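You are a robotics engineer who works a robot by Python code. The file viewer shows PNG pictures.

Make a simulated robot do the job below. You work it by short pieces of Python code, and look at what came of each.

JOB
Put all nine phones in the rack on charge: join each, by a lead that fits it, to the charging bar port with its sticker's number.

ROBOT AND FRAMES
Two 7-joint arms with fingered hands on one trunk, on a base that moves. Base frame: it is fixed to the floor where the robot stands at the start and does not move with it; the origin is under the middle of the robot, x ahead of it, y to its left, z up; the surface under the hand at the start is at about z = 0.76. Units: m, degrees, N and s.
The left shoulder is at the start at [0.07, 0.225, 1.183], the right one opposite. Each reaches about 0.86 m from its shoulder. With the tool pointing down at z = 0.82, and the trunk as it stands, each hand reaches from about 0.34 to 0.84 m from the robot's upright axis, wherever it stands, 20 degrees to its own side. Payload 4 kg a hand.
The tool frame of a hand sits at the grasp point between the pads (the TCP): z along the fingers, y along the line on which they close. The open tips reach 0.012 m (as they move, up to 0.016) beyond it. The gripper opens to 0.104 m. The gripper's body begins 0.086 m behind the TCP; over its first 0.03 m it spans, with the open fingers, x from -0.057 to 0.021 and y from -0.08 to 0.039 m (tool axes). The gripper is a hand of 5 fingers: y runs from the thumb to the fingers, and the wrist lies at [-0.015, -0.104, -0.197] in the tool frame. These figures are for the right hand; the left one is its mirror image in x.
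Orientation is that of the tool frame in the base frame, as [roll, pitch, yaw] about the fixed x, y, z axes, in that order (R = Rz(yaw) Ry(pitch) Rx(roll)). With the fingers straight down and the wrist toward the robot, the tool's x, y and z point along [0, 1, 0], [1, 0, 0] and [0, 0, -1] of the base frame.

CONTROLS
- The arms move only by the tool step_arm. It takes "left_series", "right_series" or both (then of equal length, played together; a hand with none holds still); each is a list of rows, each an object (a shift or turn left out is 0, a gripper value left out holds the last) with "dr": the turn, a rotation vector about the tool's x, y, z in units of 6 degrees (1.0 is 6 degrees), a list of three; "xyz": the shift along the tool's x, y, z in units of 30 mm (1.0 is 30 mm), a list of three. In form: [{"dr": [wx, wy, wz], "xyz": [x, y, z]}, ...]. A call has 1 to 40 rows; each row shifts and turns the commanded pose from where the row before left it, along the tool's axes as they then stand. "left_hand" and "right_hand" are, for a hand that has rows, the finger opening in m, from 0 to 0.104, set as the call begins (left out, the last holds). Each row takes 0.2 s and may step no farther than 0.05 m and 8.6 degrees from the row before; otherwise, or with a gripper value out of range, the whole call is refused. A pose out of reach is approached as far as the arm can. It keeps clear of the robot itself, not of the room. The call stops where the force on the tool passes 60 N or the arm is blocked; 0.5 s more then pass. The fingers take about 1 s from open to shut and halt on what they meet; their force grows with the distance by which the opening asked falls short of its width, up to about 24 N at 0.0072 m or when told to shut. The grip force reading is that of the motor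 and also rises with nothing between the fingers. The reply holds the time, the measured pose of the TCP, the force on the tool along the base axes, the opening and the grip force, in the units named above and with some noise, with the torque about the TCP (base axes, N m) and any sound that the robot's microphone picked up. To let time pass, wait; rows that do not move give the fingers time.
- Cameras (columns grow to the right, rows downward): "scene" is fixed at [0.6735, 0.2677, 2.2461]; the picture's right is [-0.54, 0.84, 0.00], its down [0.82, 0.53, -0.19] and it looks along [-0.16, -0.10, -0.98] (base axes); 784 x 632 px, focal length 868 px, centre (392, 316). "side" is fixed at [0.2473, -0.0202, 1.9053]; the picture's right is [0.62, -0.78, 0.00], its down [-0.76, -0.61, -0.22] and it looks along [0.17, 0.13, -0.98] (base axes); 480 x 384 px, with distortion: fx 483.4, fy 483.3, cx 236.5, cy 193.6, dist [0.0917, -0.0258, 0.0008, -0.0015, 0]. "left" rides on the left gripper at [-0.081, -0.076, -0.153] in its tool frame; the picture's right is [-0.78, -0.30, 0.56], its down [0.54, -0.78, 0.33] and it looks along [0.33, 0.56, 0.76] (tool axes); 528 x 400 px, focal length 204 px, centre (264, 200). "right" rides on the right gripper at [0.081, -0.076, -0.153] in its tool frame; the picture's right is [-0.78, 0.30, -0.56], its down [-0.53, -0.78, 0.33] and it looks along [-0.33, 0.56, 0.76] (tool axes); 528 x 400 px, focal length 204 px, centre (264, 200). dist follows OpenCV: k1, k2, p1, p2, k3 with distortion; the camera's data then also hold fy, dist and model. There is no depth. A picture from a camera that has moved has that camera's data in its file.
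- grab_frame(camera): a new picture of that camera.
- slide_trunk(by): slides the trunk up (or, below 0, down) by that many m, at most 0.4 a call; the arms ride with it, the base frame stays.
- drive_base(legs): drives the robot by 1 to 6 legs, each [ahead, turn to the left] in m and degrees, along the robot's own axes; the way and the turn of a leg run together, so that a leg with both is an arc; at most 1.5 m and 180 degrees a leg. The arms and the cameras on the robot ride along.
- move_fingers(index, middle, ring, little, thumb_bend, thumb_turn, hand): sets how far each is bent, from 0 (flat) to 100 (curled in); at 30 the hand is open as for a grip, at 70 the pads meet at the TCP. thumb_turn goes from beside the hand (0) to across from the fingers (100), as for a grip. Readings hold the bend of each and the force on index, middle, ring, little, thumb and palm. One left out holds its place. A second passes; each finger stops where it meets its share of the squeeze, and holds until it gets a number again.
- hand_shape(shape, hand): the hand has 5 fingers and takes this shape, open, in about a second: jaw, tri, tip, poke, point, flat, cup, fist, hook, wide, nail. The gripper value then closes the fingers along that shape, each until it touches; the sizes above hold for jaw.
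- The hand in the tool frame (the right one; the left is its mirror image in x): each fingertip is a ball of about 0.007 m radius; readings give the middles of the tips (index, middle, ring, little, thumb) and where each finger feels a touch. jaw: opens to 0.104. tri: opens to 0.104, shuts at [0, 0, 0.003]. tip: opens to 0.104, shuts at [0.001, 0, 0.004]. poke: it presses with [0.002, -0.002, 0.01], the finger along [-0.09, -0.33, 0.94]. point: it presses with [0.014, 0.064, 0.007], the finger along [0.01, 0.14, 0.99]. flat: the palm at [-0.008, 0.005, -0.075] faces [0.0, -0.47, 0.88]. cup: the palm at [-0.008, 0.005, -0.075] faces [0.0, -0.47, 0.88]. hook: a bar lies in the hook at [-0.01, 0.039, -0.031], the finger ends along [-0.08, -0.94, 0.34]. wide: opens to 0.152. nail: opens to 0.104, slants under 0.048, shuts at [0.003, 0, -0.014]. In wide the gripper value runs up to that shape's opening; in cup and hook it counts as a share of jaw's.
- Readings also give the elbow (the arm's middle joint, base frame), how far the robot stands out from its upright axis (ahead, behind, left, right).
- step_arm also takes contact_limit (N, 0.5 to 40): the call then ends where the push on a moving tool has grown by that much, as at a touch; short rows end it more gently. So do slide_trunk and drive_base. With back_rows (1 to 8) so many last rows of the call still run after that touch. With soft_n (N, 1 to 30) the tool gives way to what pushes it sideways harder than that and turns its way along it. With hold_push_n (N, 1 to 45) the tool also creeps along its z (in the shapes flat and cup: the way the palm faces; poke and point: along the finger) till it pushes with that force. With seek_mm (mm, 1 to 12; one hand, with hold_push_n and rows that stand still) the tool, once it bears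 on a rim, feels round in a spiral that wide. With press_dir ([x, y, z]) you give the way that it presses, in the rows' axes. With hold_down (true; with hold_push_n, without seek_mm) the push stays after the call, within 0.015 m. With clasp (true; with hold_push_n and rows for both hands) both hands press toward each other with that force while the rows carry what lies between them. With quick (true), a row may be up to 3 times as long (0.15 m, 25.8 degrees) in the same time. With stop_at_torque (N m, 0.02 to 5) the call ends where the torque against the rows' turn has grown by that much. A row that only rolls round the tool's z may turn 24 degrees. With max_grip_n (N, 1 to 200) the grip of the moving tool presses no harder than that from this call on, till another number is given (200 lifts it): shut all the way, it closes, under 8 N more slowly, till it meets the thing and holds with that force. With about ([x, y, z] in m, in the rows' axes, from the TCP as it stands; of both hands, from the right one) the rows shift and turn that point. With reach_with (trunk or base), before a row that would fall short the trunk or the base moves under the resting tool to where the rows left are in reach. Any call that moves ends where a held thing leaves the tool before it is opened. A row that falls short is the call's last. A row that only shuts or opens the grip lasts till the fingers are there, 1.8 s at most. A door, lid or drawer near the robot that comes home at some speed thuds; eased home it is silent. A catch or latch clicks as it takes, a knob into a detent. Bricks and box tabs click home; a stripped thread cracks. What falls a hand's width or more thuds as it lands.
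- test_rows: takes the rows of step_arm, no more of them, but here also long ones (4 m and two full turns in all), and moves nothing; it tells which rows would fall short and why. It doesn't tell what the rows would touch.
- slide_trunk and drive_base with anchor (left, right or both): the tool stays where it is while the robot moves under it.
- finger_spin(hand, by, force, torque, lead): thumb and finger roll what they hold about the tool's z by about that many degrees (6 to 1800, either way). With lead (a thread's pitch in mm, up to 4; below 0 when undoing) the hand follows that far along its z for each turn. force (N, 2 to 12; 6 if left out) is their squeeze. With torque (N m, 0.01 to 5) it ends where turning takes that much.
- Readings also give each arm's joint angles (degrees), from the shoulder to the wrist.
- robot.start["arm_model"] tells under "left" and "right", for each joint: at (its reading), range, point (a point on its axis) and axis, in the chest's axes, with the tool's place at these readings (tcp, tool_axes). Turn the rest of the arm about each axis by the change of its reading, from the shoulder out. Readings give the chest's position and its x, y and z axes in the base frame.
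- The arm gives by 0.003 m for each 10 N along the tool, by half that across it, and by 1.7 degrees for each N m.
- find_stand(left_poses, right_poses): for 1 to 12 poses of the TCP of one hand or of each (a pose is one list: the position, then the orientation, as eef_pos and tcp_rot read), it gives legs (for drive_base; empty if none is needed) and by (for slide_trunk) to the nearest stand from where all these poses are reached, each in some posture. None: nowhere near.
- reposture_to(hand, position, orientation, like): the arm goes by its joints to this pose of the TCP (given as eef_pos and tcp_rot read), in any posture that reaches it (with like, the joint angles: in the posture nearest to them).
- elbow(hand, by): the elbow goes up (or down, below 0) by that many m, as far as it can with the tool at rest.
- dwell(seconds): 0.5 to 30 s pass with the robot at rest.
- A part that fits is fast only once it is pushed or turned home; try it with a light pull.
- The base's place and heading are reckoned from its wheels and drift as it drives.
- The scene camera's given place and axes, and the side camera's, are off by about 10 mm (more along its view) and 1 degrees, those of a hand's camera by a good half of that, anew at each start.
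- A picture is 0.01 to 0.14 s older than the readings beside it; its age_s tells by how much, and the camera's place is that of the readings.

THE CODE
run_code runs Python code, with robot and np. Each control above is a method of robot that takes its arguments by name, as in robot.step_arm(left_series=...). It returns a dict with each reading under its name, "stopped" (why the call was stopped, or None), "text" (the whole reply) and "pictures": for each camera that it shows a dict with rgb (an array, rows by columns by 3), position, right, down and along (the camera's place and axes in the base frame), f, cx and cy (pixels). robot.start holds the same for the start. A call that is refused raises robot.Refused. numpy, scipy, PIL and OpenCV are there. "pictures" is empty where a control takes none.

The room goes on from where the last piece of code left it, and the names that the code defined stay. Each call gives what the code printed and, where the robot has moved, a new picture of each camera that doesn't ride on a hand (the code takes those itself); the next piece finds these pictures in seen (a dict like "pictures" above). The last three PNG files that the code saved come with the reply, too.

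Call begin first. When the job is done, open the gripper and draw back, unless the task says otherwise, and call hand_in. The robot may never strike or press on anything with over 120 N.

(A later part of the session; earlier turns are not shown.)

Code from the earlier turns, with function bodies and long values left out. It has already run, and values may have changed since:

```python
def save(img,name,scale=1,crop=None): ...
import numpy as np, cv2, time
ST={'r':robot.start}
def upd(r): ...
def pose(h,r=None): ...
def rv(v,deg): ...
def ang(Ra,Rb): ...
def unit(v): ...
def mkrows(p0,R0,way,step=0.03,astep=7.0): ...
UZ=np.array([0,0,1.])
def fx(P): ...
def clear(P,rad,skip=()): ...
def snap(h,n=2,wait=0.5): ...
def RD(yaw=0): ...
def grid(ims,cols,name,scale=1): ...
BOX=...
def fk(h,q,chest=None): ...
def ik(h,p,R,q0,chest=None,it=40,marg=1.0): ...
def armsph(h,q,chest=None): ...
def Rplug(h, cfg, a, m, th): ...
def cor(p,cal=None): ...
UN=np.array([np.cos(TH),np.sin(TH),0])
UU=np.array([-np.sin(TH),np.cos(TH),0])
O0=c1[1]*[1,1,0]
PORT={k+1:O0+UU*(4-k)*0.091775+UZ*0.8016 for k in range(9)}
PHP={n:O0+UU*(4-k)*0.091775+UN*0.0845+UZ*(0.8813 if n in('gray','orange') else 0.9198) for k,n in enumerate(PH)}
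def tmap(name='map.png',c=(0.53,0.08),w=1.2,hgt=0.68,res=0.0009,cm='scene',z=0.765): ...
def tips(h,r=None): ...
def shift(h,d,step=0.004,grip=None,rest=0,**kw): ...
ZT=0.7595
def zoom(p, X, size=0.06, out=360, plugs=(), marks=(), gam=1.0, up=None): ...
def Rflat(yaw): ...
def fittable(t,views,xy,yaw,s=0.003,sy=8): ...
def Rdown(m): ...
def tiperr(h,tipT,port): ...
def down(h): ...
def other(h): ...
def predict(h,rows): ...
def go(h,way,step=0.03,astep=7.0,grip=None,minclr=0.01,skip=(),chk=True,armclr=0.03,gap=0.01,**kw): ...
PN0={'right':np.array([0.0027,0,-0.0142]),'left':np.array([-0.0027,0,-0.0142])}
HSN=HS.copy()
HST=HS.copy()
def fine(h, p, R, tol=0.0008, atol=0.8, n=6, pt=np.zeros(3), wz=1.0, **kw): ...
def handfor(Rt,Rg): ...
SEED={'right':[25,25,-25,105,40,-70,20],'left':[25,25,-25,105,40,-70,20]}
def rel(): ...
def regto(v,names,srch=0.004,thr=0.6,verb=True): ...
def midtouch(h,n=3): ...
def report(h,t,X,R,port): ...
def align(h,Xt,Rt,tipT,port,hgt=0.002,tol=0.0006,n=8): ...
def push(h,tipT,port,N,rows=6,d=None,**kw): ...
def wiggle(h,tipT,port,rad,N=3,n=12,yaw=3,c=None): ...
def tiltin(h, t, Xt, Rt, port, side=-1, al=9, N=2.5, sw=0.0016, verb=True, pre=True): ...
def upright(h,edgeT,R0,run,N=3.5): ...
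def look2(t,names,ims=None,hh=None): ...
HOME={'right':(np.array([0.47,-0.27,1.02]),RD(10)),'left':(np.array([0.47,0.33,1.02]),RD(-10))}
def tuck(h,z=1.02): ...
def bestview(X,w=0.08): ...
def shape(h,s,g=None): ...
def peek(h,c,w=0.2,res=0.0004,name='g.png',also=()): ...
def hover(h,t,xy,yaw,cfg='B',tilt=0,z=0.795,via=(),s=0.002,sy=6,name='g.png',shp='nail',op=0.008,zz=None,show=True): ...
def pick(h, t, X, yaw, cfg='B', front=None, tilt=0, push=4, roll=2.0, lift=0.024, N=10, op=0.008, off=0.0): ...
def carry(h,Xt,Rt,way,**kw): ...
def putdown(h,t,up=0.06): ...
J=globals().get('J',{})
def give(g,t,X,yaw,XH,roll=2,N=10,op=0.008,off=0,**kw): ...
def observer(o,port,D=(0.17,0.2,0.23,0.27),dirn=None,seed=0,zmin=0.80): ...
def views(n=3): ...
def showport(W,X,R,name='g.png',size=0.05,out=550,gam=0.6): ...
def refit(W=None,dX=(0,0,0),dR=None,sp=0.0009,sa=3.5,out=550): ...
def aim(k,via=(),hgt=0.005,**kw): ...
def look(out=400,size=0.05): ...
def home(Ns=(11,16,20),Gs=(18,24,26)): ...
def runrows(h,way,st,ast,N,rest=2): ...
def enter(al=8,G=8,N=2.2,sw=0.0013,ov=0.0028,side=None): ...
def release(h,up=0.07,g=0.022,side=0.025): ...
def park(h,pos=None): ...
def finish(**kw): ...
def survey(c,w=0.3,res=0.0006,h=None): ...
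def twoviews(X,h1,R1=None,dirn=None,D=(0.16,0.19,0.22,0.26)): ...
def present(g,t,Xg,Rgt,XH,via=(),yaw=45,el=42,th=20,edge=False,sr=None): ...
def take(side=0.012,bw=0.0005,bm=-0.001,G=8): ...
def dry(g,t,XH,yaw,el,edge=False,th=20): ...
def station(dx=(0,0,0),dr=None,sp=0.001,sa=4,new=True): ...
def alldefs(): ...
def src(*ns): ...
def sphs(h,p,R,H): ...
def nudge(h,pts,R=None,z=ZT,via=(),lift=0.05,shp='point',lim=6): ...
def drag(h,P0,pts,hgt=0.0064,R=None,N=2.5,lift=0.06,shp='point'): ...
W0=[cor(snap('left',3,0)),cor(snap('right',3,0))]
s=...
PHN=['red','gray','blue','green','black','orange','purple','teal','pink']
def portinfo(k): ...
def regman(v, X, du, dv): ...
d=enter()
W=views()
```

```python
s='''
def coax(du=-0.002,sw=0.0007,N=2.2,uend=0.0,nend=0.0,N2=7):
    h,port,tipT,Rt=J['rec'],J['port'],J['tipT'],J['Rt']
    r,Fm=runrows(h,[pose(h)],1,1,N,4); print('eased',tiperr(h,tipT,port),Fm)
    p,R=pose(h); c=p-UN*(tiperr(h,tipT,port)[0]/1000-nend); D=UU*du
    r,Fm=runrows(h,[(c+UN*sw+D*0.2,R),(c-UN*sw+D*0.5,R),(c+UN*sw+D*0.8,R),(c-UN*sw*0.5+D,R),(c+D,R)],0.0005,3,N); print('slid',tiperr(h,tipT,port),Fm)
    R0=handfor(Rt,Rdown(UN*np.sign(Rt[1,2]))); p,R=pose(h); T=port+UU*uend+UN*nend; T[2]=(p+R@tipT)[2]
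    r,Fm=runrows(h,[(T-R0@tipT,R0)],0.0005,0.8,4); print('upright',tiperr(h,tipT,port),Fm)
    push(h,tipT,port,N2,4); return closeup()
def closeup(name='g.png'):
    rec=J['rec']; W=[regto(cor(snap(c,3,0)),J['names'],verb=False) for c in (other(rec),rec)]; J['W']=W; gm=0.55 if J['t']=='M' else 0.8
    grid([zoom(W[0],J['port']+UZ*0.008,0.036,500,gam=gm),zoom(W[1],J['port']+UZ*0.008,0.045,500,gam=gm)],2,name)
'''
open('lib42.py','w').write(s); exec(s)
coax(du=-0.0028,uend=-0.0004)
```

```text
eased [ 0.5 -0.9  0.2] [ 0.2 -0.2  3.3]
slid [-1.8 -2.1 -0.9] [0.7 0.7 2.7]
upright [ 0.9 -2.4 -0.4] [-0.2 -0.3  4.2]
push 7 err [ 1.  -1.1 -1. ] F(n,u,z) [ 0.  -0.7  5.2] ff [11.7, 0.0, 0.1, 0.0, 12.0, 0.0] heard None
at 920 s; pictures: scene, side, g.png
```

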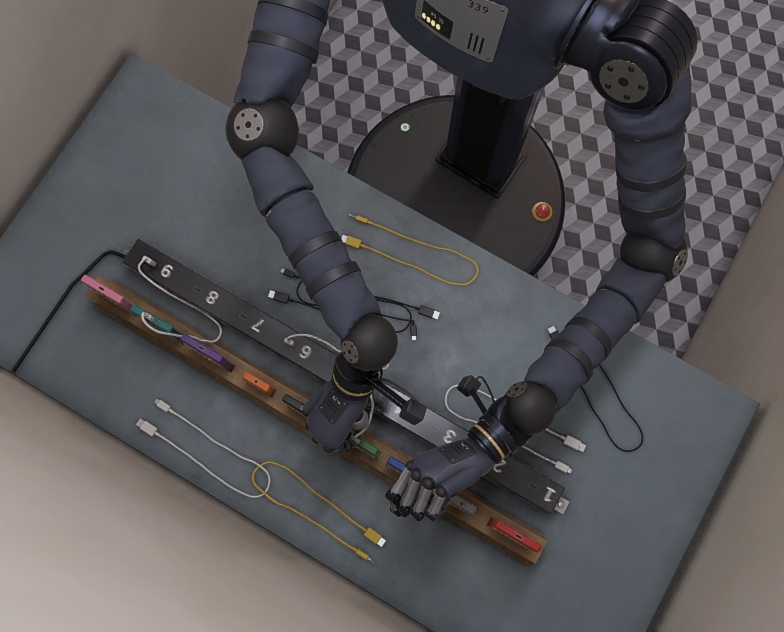

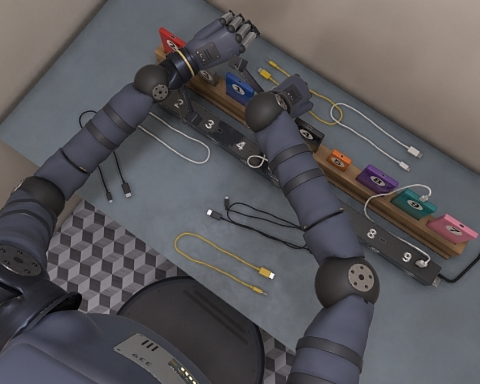

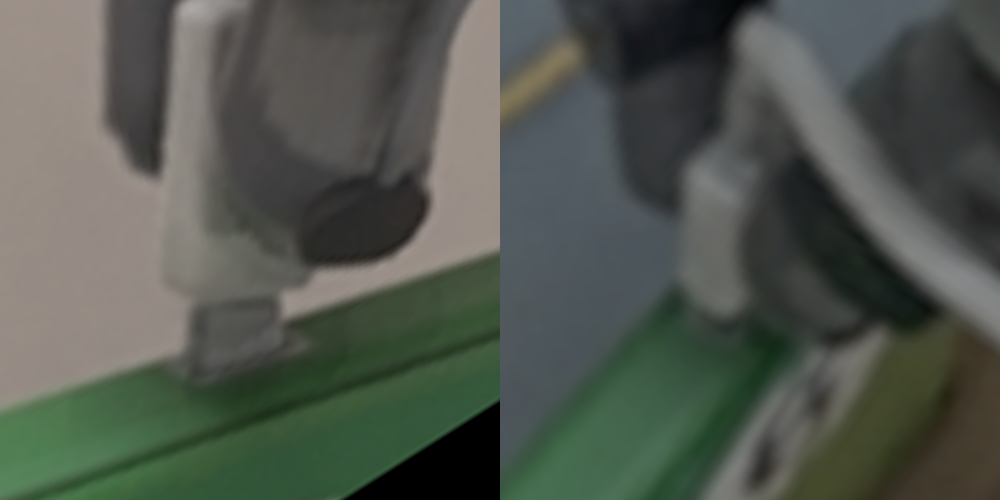

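```python
s='''
def twist(angs=(4,8,3,-4,-8),N=4,stop=-3.0):
    h,port,tipT=J['rec'],J['port'],J['tipT']; p,R=pose(h); T=p+R@tipT
    for a in angs:
        Q=rv(UZ,a)@R; p1,R1=pose(h); T[2]=(p1+R1@tipT)[2]
        r,Fm=runrows(h,[(T-Q@tipT,Q)],0.002,1.3,N); e=tiperr(h,tipT,port); print('yaw',a,e,Fm,r[h+'_fingertips'][0],r[h+'_fingertips'][4])
        if e[2]<stop: break
    return a
'''
open('lib43.py','w').write(s); exec(s)
print(ST['r']['right_joint angles'])
twist(); closeup()
```

```text
[70.9, -11.7, -85.0, 52.2, 36.7, -68.1, 90.9]
yaw 4 [ 1.3 -1.3 -0.6] [-0.  -0.3  4.1] [0.0019, 0.0073, 0.0038] [-0.0016, -0.0097, 0.0024]
yaw 8 [-0.6 -0.4  0.2] [ 0.3 -0.6  4.1] [0.0019, 0.0073, 0.0038] [-0.0016, -0.0097, 0.0024]
yaw 3 [ 1.7 -1.8 -1.2] [0.2 0.  3.7] [0.0019, 0.0073, 0.0038] [-0.0016, -0.0097, 0.0024]
yaw -4 [ 1.4 -1.5 -1.5] [0.2 0.  3.9] [0.0019, 0.0073, 0.0038] [-0.0029, -0.0096, 0.003]
yaw -8 [-0.9 -2.5 -1.2] [ 0.4 -0.5  4.2] [0.0019, 0.0073, 0.0038] [-0.0029, -0.0096, 0.003]
at 927 s; pictures: scene, side, g.png
```

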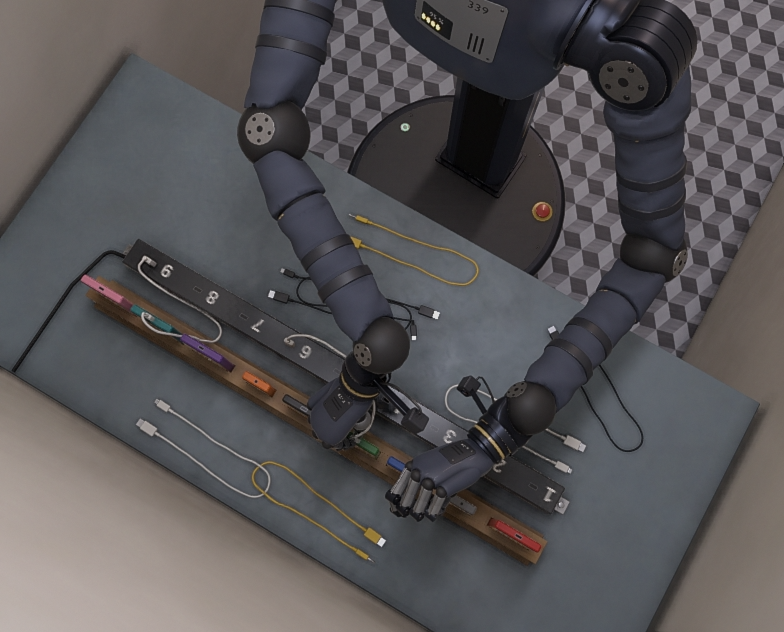

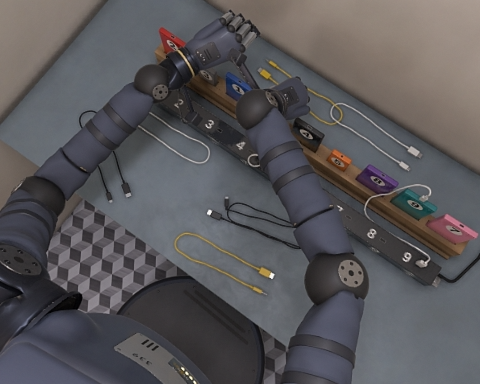

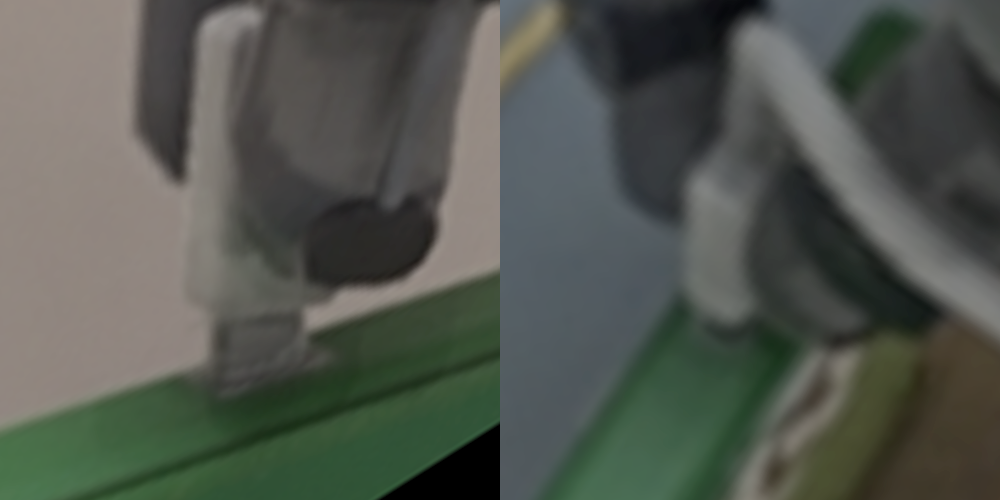

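```python
twist((9,))
h='right'; e=tiperr(h,J['tipT'],J['port'])
r=push(h,J['tipT'],J['port'],8,4,d=-(UN*e[0]+UU*(e[1]+0.5))/1000,max_grip_n=14)
r=push(h,J['tipT'],J['port'],11,6,max_grip_n=18)
closeup()
```

```text
yaw 9 [-1.5 -2.7 -1.6] [ 0.4 -0.3  3.7] [0.0019, 0.0073, 0.0038] [-0.0029, -0.0096, 0.003]
push 8 err [ 2.8 -0.3 -2.2] F(n,u,z) [-0.3 -2.3  7.9] ff [15.0, 0.0, 0.0, 0.0, 15.8, 0.1] heard None 
push 11 err [ 2.2 -0.4 -3.6] F(n,u,z) [ 0.  -1.7  9.6] ff [18.8, 0.1, 0.1, 0.0, 19.7, 0.0] heard None
at 933 s; pictures: scene, side, g.png
```

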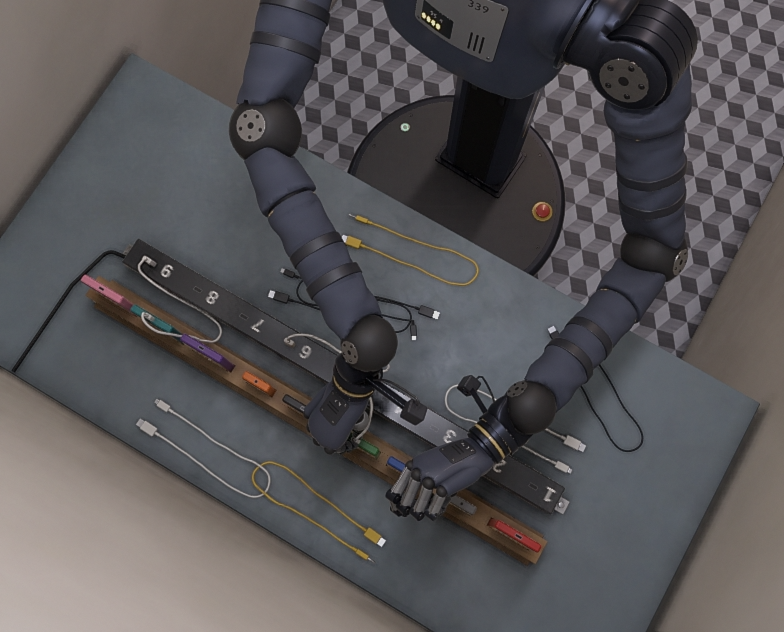

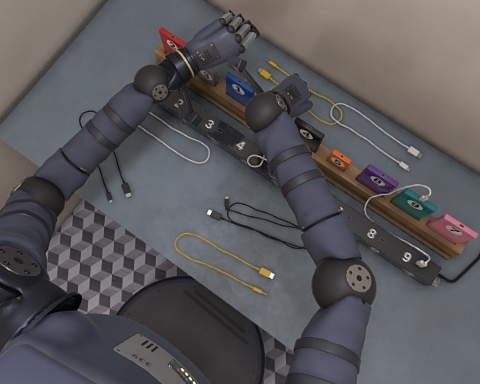

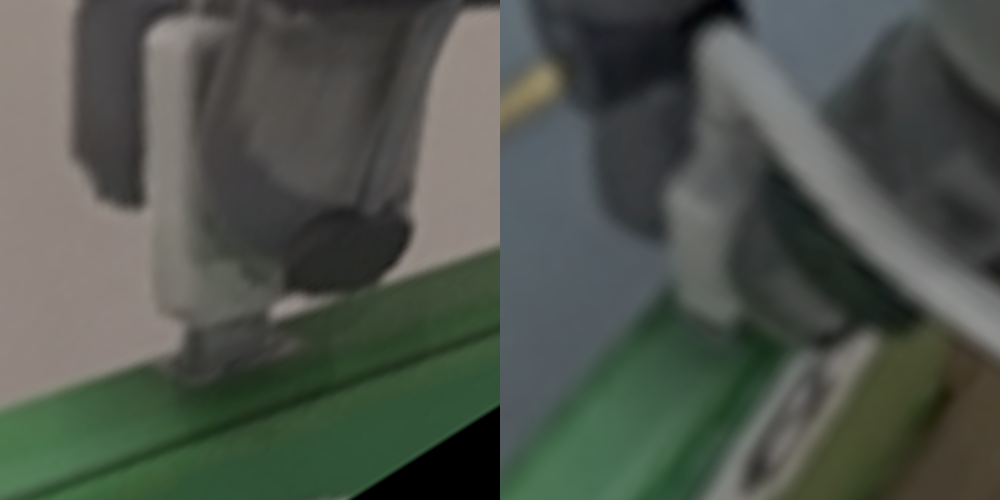

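```python
r=push(h,J['tipT'],J['port'],11,4,d=-UN*0.0012-UU*0.0005)
if not r.get('heard'): r=push(h,J['tipT'],J['port'],14,6,max_grip_n=22)
closeup()
```

```text
push 11 err [ 0.1  0.3 -4.4] F(n,u,z) [ 0.7 -1.7 10.9] ff [19.5, 0.0, 0.1, 0.0, 19.2, 0.1] heard None 
push 14 err [ 0.4  0.6 -7.1] F(n,u,z) [ 0.6 -0.8 10.7] ff [23.6, 0.0, 0.1, 0.0, 23.3, 0.0] heard snap
at 935 s; pictures: scene, side, g.png
```

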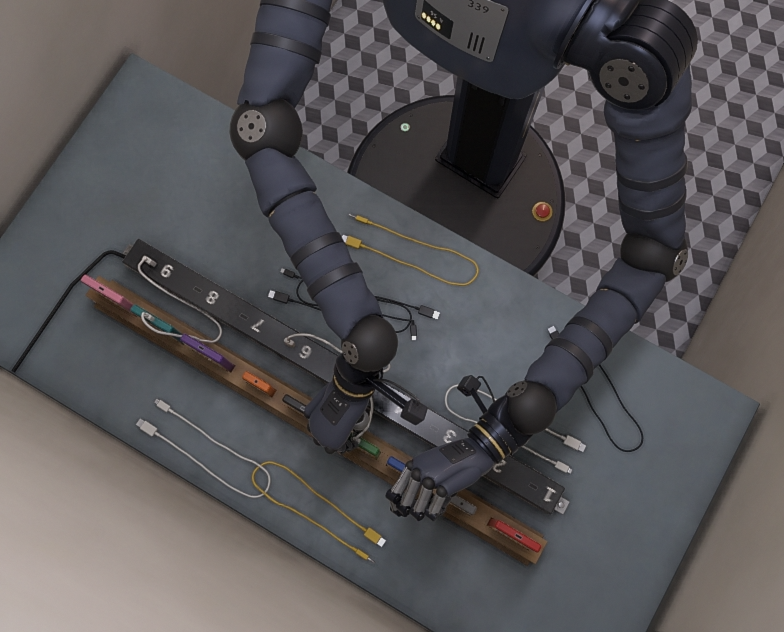

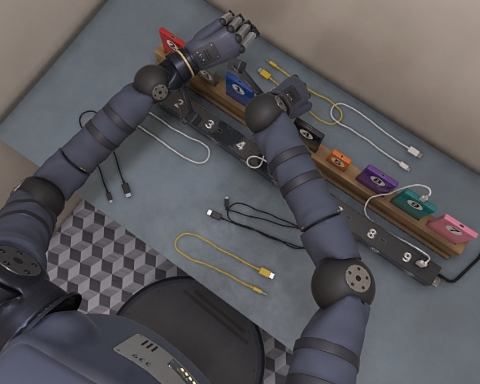

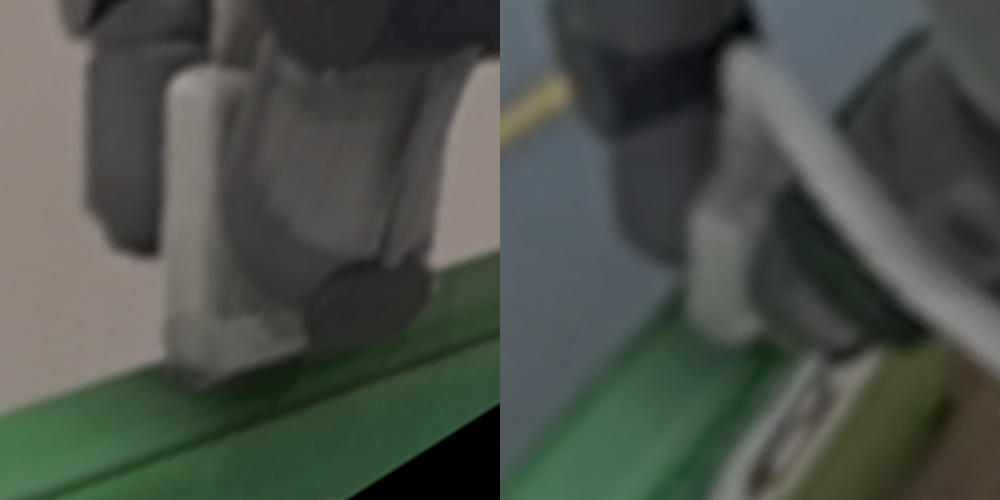

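```python
push(h,J['tipT'],J['port'],2,4)
finish(); save(J.pop('last'),'g1.png'); tmap(); print(ST['r']['right_elbow'],ST['r']['left_elbow'])
```

```text
push 2 err [ 0.1  1.3 -5.6] F(n,u,z) [0.5 0.  5.7] ff [21.9, 0.0, 0.1, 0.0, 21.4, 0.1] heard None 
released None [0.6, 0.2, -0.3] [0.0, 0.0, 0.1, 0.1, 0.1, 0.1] None
park: arm clearance (0.0022, 'wallR', 2) [ 80.9847  70.5178 -90.3716 129.8248  50.9608 -62.8591  58.5749]
park: arm clearance (0.0032, 'wallR', 2) [  94.4464   69.8809 -105.5367  129.8264   51.2022  -59.0804   62.062 ]
park: arm clearance (0.0023, 'wallR', 2) [ 80.4445  70.5179 -89.7645 129.8246  50.9462 -63.0075  58.4402]
Traceback (most recent call last):
  File "code120", line 2, in <module>
    finish(); save(J.pop('last'),'g1.png'); tmap(); print(ST['r']['right_elbow'],ST['r']['left_elbow'])
    ~~~~~~^^
RuntimeError: cannot park
at 947 s; pictures: scene, side
```

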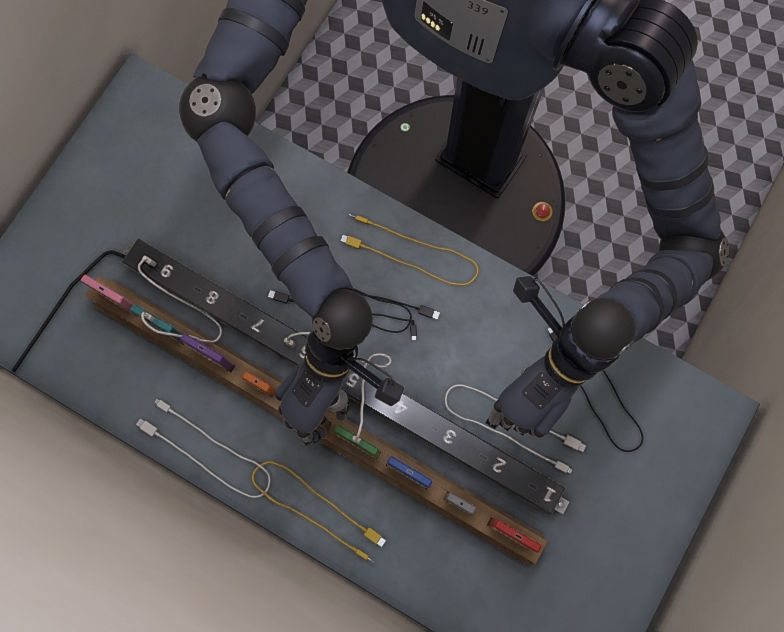

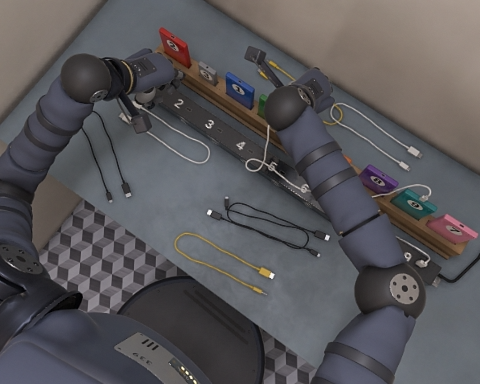

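```python
s='''
def park(h,pos=None):
    s=1 if h=='left' else -1; p,R=pose(h); P,RH_=HOME[h]; P=P if pos is None else np.array(pos,float)
    if np.linalg.norm(p-P)<0.01 and ang(R,RH_)<5: tuck(h,1.03); return
    m=np.array([min(p[0],0.52)-0.02,p[1]+s*0.08,max(p[2]+0.04,1.03)]); m[1]=np.clip(m[1],-0.24,0.42); u=(p+[-0.02,s*0.02,0.04],R)
    for w in [[u,(m,R)],[u,(m,Rplug(h,'A',-UZ,-UN,40))],[(p+[0,0,0.05],R),(m,RH_)]]:
        try: go(h,w,minclr=0.0,gap=0.0); break
        except RuntimeError as e: print('park:',str(e)[:160])
    tuck(h,1.02)
    for w in [[(P,RH_)],[((pose(h)[0]+P)/2,Rplug(h,'A',-UZ,-UN,40)),(P,RH_)]]:
        try: go(h,w,minclr=0.0,gap=0.0); tuck(h,1.0); return
        except RuntimeError as e: print('park:',str(e)[:160])
    raise RuntimeError('cannot park')
'''
open('lib44.py','w').write(s); exec(s)
park('right'); save(J.pop('last'),'g1.png'); tmap(); print(ST['r']['right_elbow'],ST['r']['left_elbow'],ST['r']['right_joint angles'])
```

```text
!! arm near (0.039, 'wallR', 2)
[0.172, -0.3929, 1.0019] [0.1413, 0.4304, 1.0195] [17.4, 30.9, -5.3, 129.6, 33.2, -100.7, 16.6]
at 955 s; pictures: scene, side, g1.png, map.png
```

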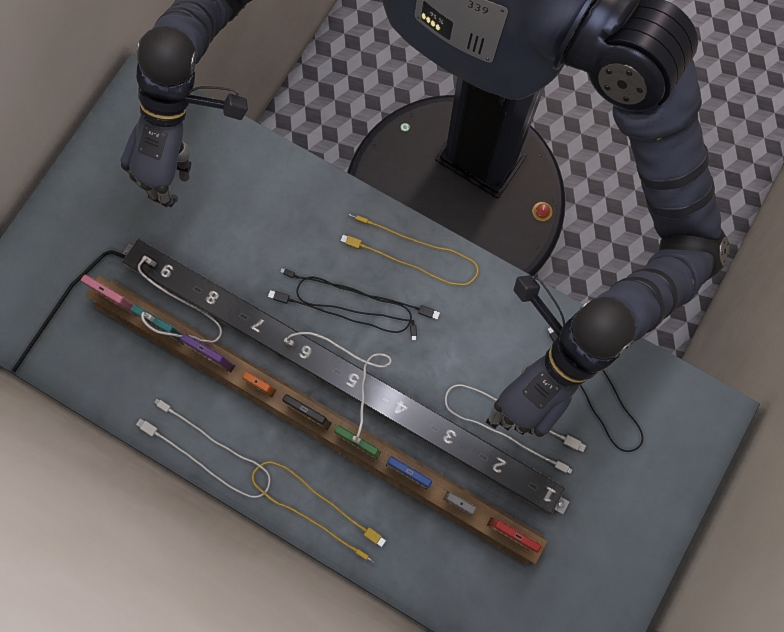

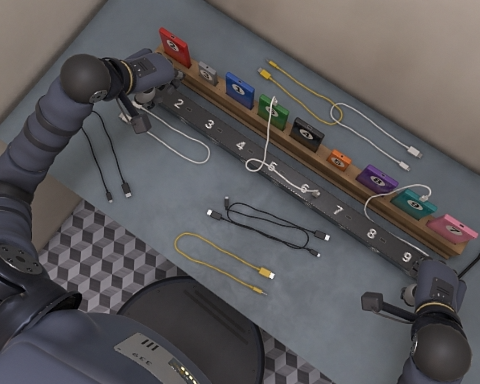

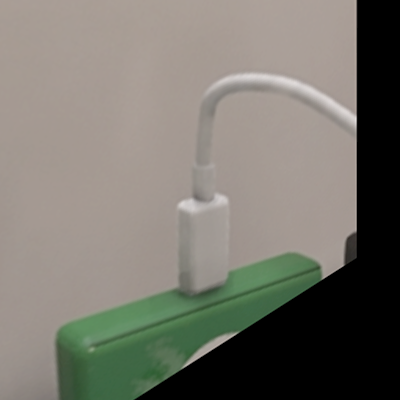

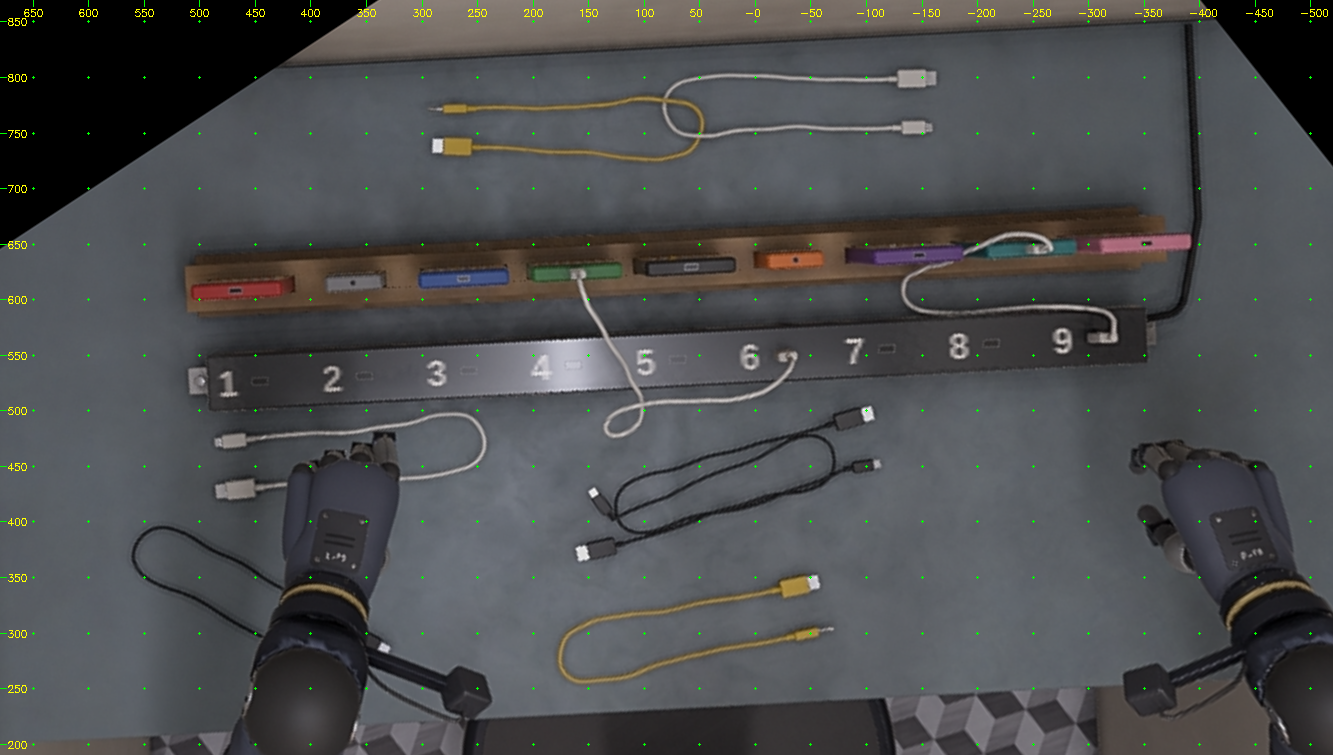

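```python
D_=alldefs()
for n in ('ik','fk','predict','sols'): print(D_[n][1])
pts=fk('left',ST['r']['left_joint angles'])[2]; print(np.linalg.norm(pts[3]-pts[1]),np.linalg.norm(pts[5]-pts[3]),pts[1]); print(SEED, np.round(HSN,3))
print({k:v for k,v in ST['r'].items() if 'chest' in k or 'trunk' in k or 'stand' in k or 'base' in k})
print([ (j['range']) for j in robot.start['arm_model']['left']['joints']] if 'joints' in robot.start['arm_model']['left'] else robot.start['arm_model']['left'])
```

```text
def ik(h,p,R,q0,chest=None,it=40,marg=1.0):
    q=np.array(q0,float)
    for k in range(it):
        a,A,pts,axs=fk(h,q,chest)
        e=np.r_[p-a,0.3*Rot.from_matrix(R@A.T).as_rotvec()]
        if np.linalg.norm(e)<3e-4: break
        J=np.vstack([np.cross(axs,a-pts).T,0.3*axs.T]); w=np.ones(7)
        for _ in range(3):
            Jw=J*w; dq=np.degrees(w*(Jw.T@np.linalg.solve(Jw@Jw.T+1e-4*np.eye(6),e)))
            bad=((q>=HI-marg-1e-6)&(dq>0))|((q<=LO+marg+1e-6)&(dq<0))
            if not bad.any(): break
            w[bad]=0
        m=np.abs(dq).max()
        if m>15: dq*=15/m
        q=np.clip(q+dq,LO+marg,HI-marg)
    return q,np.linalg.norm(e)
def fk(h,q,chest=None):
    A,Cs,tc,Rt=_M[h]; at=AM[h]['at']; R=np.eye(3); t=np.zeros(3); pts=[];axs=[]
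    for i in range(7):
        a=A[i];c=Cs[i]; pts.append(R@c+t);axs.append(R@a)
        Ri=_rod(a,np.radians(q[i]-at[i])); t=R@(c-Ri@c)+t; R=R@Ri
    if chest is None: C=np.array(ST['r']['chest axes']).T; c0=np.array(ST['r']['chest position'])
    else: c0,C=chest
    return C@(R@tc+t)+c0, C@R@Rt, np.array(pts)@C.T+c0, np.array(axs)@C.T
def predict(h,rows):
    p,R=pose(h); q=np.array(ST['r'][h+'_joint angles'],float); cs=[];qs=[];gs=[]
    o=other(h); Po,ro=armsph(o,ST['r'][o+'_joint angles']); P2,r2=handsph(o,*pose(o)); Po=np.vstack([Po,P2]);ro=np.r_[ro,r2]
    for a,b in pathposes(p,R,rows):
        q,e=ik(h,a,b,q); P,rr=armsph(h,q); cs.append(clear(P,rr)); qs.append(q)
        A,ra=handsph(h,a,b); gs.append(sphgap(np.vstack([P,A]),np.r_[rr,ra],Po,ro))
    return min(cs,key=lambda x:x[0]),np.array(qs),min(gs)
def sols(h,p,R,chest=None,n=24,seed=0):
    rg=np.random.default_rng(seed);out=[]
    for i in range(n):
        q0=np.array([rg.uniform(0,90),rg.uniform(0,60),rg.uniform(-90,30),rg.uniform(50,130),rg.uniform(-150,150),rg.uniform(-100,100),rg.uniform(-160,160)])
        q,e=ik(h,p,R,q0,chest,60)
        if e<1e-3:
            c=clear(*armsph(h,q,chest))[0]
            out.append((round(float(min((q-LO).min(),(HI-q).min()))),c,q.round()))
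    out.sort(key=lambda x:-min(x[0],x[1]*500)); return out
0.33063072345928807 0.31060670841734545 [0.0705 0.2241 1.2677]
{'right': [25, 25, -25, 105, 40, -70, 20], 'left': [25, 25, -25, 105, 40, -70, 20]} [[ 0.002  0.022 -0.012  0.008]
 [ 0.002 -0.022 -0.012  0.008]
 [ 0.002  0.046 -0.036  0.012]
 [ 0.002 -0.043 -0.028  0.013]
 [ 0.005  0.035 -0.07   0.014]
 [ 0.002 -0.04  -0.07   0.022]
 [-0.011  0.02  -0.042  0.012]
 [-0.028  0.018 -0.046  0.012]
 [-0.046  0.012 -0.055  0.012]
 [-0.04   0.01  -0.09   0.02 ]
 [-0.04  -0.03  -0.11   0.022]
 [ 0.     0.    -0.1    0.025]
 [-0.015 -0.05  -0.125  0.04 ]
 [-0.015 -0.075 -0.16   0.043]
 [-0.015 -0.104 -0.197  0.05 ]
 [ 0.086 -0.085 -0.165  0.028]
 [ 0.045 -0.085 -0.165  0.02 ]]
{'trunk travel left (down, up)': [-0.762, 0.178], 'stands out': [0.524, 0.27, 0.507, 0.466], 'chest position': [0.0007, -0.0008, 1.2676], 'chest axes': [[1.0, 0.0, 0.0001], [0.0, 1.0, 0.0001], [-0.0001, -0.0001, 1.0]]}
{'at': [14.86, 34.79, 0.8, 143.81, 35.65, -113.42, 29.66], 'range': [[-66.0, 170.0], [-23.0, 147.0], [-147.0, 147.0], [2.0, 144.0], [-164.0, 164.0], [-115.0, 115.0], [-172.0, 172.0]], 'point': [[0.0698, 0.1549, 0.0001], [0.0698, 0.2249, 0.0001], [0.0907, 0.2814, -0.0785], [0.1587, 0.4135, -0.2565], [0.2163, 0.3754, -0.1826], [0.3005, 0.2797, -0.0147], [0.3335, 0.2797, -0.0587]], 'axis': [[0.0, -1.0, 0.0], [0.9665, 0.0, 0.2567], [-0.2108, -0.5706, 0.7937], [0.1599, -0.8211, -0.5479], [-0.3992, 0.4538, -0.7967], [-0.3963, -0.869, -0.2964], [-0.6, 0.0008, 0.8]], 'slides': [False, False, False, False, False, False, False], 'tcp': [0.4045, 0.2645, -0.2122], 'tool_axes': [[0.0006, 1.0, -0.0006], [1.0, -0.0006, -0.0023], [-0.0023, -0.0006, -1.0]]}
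at 955 s; pictures: none, as the robot has not moved
```

```python
s='''
def XY(n,u,z=0): return O0+UN*n+UU*u+UZ*z
PLUGGED={'teal','green'}
def setphones():
    BOX.pop('phones',None)
    for n in PHN:
        q=fx(PHP[n])[0]; w=0.03 if n in('gray','orange') else 0.043
        BOX[n]=([0.078,q[1]-w,0.7],[0.091,q[1]+w,q[2]+0.001])
        if n in PLUGGED: BOX['plug'+n]=([0.080,q[1]-0.007,0.7],[0.089,q[1]+0.007,q[2]+0.04])
setphones()
for H in (HST,HSN): H[12:15,3]=[0.035,0.035,0.041]; H[15,3]=0.026; H[16,3]=0.014
'''
open('lib45.py','w').write(s); exec(s)
print({n:fx(PHP[n])[0].round(3) for n in PHN})
print(fx([[0.8,-0.139,0],[0.756,-0.141,0],[0.741,0.267,0],[0.773,0.27,0],[0.775,0.08,0],[0.76,0.047,0]]).round(3))
def chk(h,P,R,pt,dz,H=HSN):
    ch=(np.array(ST['r']['chest position'])+[0,0,dz],np.eye(3)); p=P-R@pt; q,e=ik(h,p,R,SEED[h],ch,it=120); A,ra=armsph(h,q,ch); ra=ra-0.008
    S=sphs(h,p,R,H); return q.round().astype(int).tolist(),round(e,4),clear(*S,('table',)),clear(A,ra)
for dz in (-0.1,-0.2):
  for n in (0.2,0.21):
    for h,u,yw in (('left',0.275,93),('right',-0.083,-87)):
        P=XY(n,u,ZT+0.008); R=Rplug(h,'B',Rflat(yw)[:,0],UZ,90)
        print(dz,n,h,chk(h,P,R,PN0[h],dz))
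```

```text
{'red': array([0.084, 0.367, 0.92 ]), 'gray': array([0.084, 0.275, 0.881]), 'blue': array([0.084, 0.184, 0.92 ]), 'green': array([0.084, 0.092, 0.92 ]), 'black': array([0.084, 0.   , 0.92 ]), 'orange': array([ 0.084, -0.092,  0.881]), 'purple': array([ 0.084, -0.184,  0.92 ]), 'teal': array([ 0.084, -0.275,  0.92 ]), 'pink': array([ 0.084, -0.367,  0.92 ])}
[[ 0.24  -0.226  0.   ]
 [ 0.195 -0.226  0.   ]
 [ 0.202  0.182  0.   ]
 [ 0.234  0.184  0.   ]
 [ 0.226 -0.006  0.   ]
 [ 0.209 -0.038  0.   ]]
-0.1 0.2 left ([51, 23, -25, 39, 33, -49, 0], np.float64(0.0), (-0.002, 'blue', 15), (0.0015, 'red', 6))
-0.1 0.2 right ([64, -11, -59, 18, 27, -43, 35], np.float64(0.0112), (-0.002, 'black', 15), (0.006, 'purple', 6))
-0.1 0.21 left ([55, 21, -25, 32, 34, -47, -3], np.float64(0.0002), (0.0046, 'red', 14), (0.0037, 'red', 6))
-0.1 0.21 right ([64, -11, -61, 18, 28, -43, 36], np.float64(0.0206), (0.008, 'black', 15), (0.0049, 'purple', 6))
-0.2 0.2 left ([54, 27, -25, 53, 33, -64, 5], np.float64(0.0), (-0.002, 'blue', 15), (0.0015, 'red', 6))
-0.2 0.2 right ([65, -10, -38, 33, 14, -61, 29], np.float64(0.0002), (-0.002, 'black', 15), (0.0078, 'purple', 6))
-0.2 0.21 left ([56, 26, -25, 49, 33, -62, 3], np.float64(0.0001), (0.0046, 'red', 14), (0.0037, 'red', 6))
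-0.2 0.21 right ([69, -12, -38, 24, 15, -56, 28], np.float64(0.0001), (0.008, 'black', 15), (0.0097, 'purple', 6))
at 955 s; pictures: none, as the robot has not moved
```

```python
s='''
def armsph(h,q,chest=None):
    pts=fk(h,q,chest)[2]; s,e,w=pts[1],pts[3],pts[5]; T=np.array([.15,.3,.45,.6,.7,.8,.87,.94,1])
    return np.array([s+(e-s)*t for t in (0.5,0.75,1)]+[e+(w-e)*t for t in T]),np.r_[0.06,0.058,0.058,0.05,0.047,0.044,np.full(6,0.041)]
'''
open('lib46.py','w').write(s); exec(s)
def chk(h,P,R,pt,dz,H=HSN,ez=None):
    ch=(np.array(ST['r']['chest position'])+[0,0,dz],np.eye(3)); p=P-R@pt; best=None
    for q3 in (-10,-40,-70,-100):
        q0=np.array([55,25,q3,50,30,-55,0.]); q,e=ik(h,p,R,q0,ch,it=80,marg=6)
        if e>1e-3: continue
        c=clear(*armsph(h,q,ch))
        if best is None or c[0]>best[0][0]: best=(c,q.round().astype(int).tolist(),fk(h,q,ch)[2][3].round(2))
    return clear(*sphs(h,p,R,H),('table',)),best
for h,u0,y0 in (('left',0.275,93),('right',-0.092,-87)):
  res=[]
  for dz in (-0.08,-0.12,-0.16,-0.2):
   for du in (-0.03,-0.015,0,0.015,0.03):
    for dy in (-20,-10,0,10,20):
        P=XY(0.212,u0+du,ZT+0.008); a=Rflat(y0+dy)[:,0]; R=Rplug(h,'B',a,UZ,90); R=min([rv(a,s*1.0)@R for s in (1,-1)],key=lambda Q:-Q[2,1])
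        c,b=chk(h,P,R,PN0[h],dz)
        if b: res.append((min(c[0],b[0][0]),dz,du,dy,c,b))
  res.sort(key=lambda x:-x[0])
  for r_ in res[:6]: print(h,r_)
```

```text
left (0.0123, -0.08, 0.015, 20, (0.0124, 'blue', 14), ((0.0123, 'blue', 11), [55, 19, -33, 29, 20, -44, 29], array([0.34, 0.32, 1.02])))
left (0.0123, -0.12, 0.015, 20, (0.0124, 'blue', 14), ((0.0123, 'blue', 11), [59, 27, -51, 40, 33, -50, 38], array([0.33, 0.36, 1.  ])))
left (0.0123, -0.16, 0.015, 20, (0.0124, 'blue', 14), ((0.0123, 'blue', 11), [60, 30, -50, 46, 33, -56, 38], array([0.33, 0.38, 0.97])))
left (0.0123, -0.2, 0.015, 20, (0.0124, 'blue', 14), ((0.0123, 'blue', 11), [62, 32, -50, 51, 34, -61, 38], array([0.33, 0.39, 0.94])))
left (0.0112, -0.08, 0, 10, (0.0112, 'wall', 2), ((0.0151, 'blue', 11), [62, 25, -70, 30, 54, -36, 26], array([0.34, 0.35, 1.05])))
left (0.0112, -0.12, 0, 10, (0.0112, 'wall', 2), ((0.0151, 'blue', 11), [54, 23, -33, 40, 28, -50, 18], array([0.33, 0.35, 0.98])))
right (0.0114, -0.2, -0.015, -20, (0.0129, 'black', 14), ((0.0114, 'purple', 9), [70, -16, -27, 18, -8, -61, 48], array([ 0.37, -0.13,  0.98])))
right (0.0077, -0.2, 0, -10, (0.0112, 'wall', 2), ((0.0077, 'purple', 9), [68, -15, -28, 23, -1, -58, 38], array([ 0.37, -0.13,  0.97])))
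right (0.007, -0.2, 0.03, 0, (0.007, 'black', 14), ((0.0071, 'black', 11), [72, -17, -32, 15, 8, -51, 28], array([ 0.37, -0.12,  0.99])))
right (0.0047, -0.2, 0.015, 0, (0.0073, 'black', 15), ((0.0047, 'purple', 9), [68, -14, -29, 23, 6, -55, 26], array([ 0.37, -0.13,  0.97])))
right (0.0037, -0.2, 0.015, -10, (0.0037, 'black', 14), ((0.0037, 'black', 11), [72, -17, -34, 15, 4, -55, 40], array([ 0.37, -0.12,  0.99])))
right (0.002, -0.16, -0.015, -10, (0.0051, 'purple', 14), ((0.002, 'purple', 10), [72, -12, -72, 15, 38, -49, 45], array([ 0.38, -0.14,  1.02])))
at 955 s; pictures: none, as the robot has not moved
```

```python
shape('right','point')
go('right',(np.array([0.41,-0.13,0.86]),RD(0)))
v=peek('right',(0.45,-0.04),0.26,0.0004,also=('scene',))
XA,ya=fittable('A',[v],(0.494,-0.085),-75,0.003,8); XS,ys=fittable('M',[v],(0.450,-0.097),-80,0.003,8); print(XA,ya,XS,ys)
```

```text
[ 0.4938 -0.0836  0.7633] -71.92108476344556 [ 0.4508 -0.0968  0.7625] -80.21457988297678
at 959 s; pictures: scene, side, g.png
```

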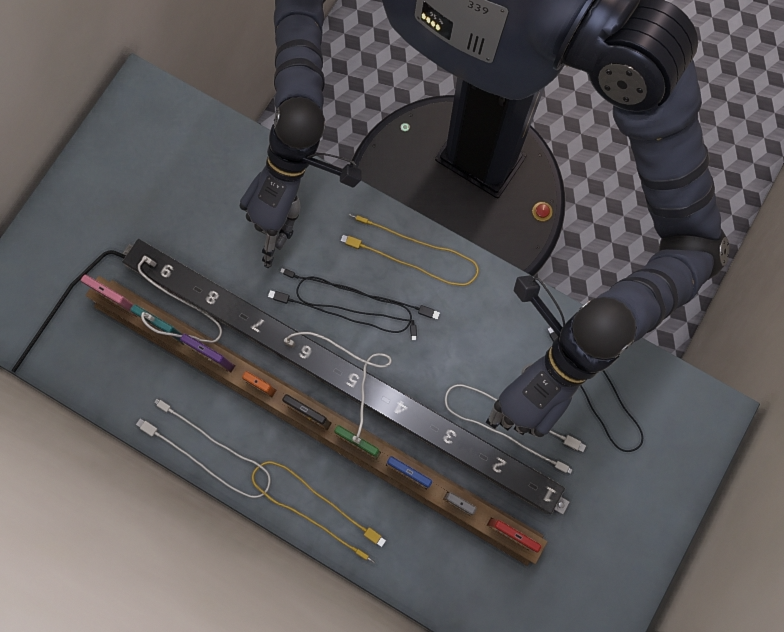

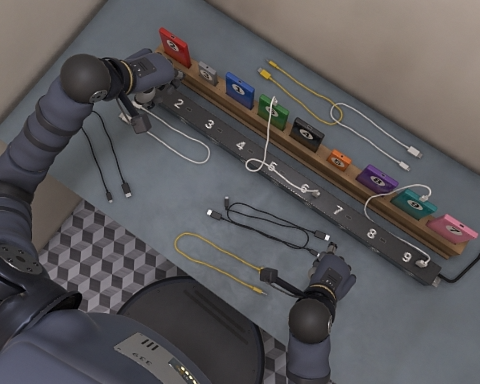

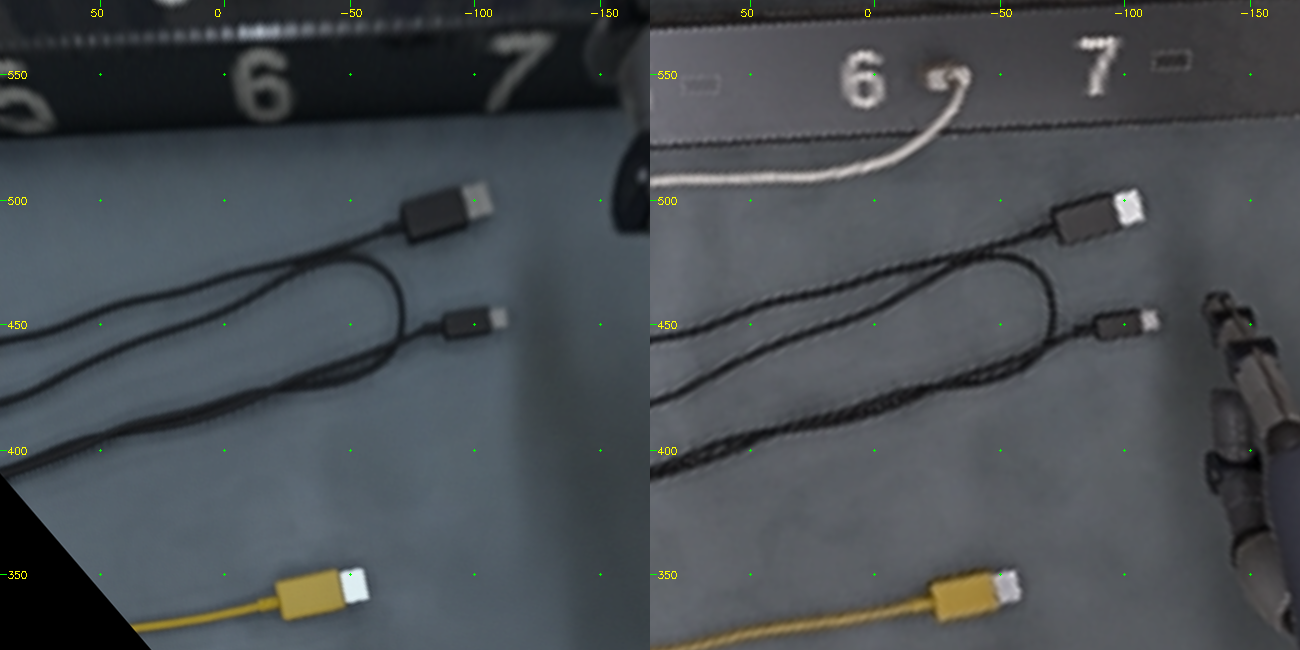

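```python
drag('right',XA[:2],[(0.492,-0.15),(0.478,-0.26),(0.478,-0.30)],hgt=0.0076,R=RD(-10))
v=peek('right',(0.43,-0.12),0.5,0.0008,also=('side',)); print(ST['r']['right_elbow'])
```

```text
down [ 0.4932 -0.0838  0.7731] True
Traceback (most recent call last):
  File "code126", line 1, in <module>
    drag('right',XA[:2],[(0.492,-0.15),(0.478,-0.26),(0.478,-0.30)],hgt=0.0076,R=RD(-10))
    ~~~~^^^^^^^^^^^^^^^^^^^^^^^^^^^^^^^^^^^^^^^^^^^^^^^^^^^^^^^^^^^^^^^^^^^^^^^^^^^^^^^^^
Refused: the rows must be a list of 1 to 40 entries
at 963 s; pictures: scene, side
```

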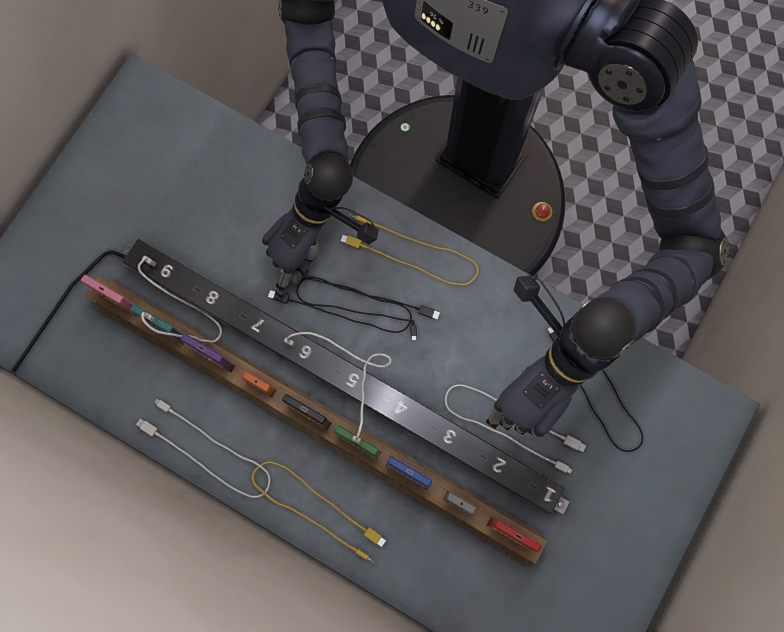

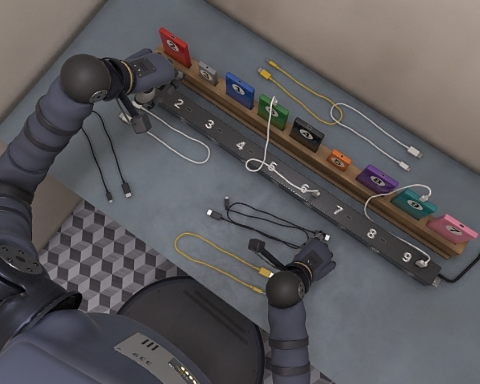

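```python
s='''
def slide(h,P0,pts,N=2.5,lift=0.06,step=0.005):
    p,R1=pose(h); rows=[{}]*3+mkrows(p,R1,[(p+[a-P0[0],b-P0[1],0],R1) for a,b in pts],step)+[{}]
    c,q,g=predict(h,rows)
    if c[0]<0.004: raise RuntimeError('arm %s'%(c,))
    for i in range(0,len(rows),40):
        r=upd(robot.step_arm(**{h+'_series':rows[i:i+40]},hold_push_n=N,press_dir=down(h))); print('slid',tips(h)[0],r[h+'_ft_force'],r['stopped'])
        if r['stopped']: break
    if lift: shift(h,UZ*lift,0.015)
def drag(h,P0,pts,hgt=0.0064,R=None,N=2.5,lift=0.06,shp='point',app=0.06):
    R=RD(0) if R is None else R; shape(h,shp); upd(robot.dwell(seconds=0.5)); B=np.array(ST['r'][h+'_fingertips'][0]); P=np.array([P0[0],P0[1],ZT+hgt+0.007])
    go(h,[(P+UZ*app-R@B,R),(P+UZ*0.012-R@B,R)],minclr=None,step=0.025,armclr=0.004); B=np.array(ST['r'][h+'_fingertips'][0]); fine(h,P+UZ*0.005,R,0.001,pt=B,wz=0.3,n=5)
    r=shift(h,-UZ*0.008,0.002,contact_limit=1.5); print('down',tips(h)[0],r['stopped'] is not None)
    slide(h,P0,pts,N,lift)
'''
open('lib47.py','w').write(s); exec(s)
slide('right',XA[:2],[(0.492,-0.15),(0.478,-0.26),(0.478,-0.30)])
v=peek('right',(0.43,-0.12),0.5,0.0008,also=('side',)); print(ST['r']['right_elbow'])
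```

```text
slid [ 0.4733 -0.2605  0.7643] [0.5, 1.0, 3.1] None
slid [ 0.4759 -0.3006  0.7655] [0.6, 0.8, 3.4] None
[0.0357, -0.4539, 1.0327]
at 975 s; pictures: scene, side, g.png
```

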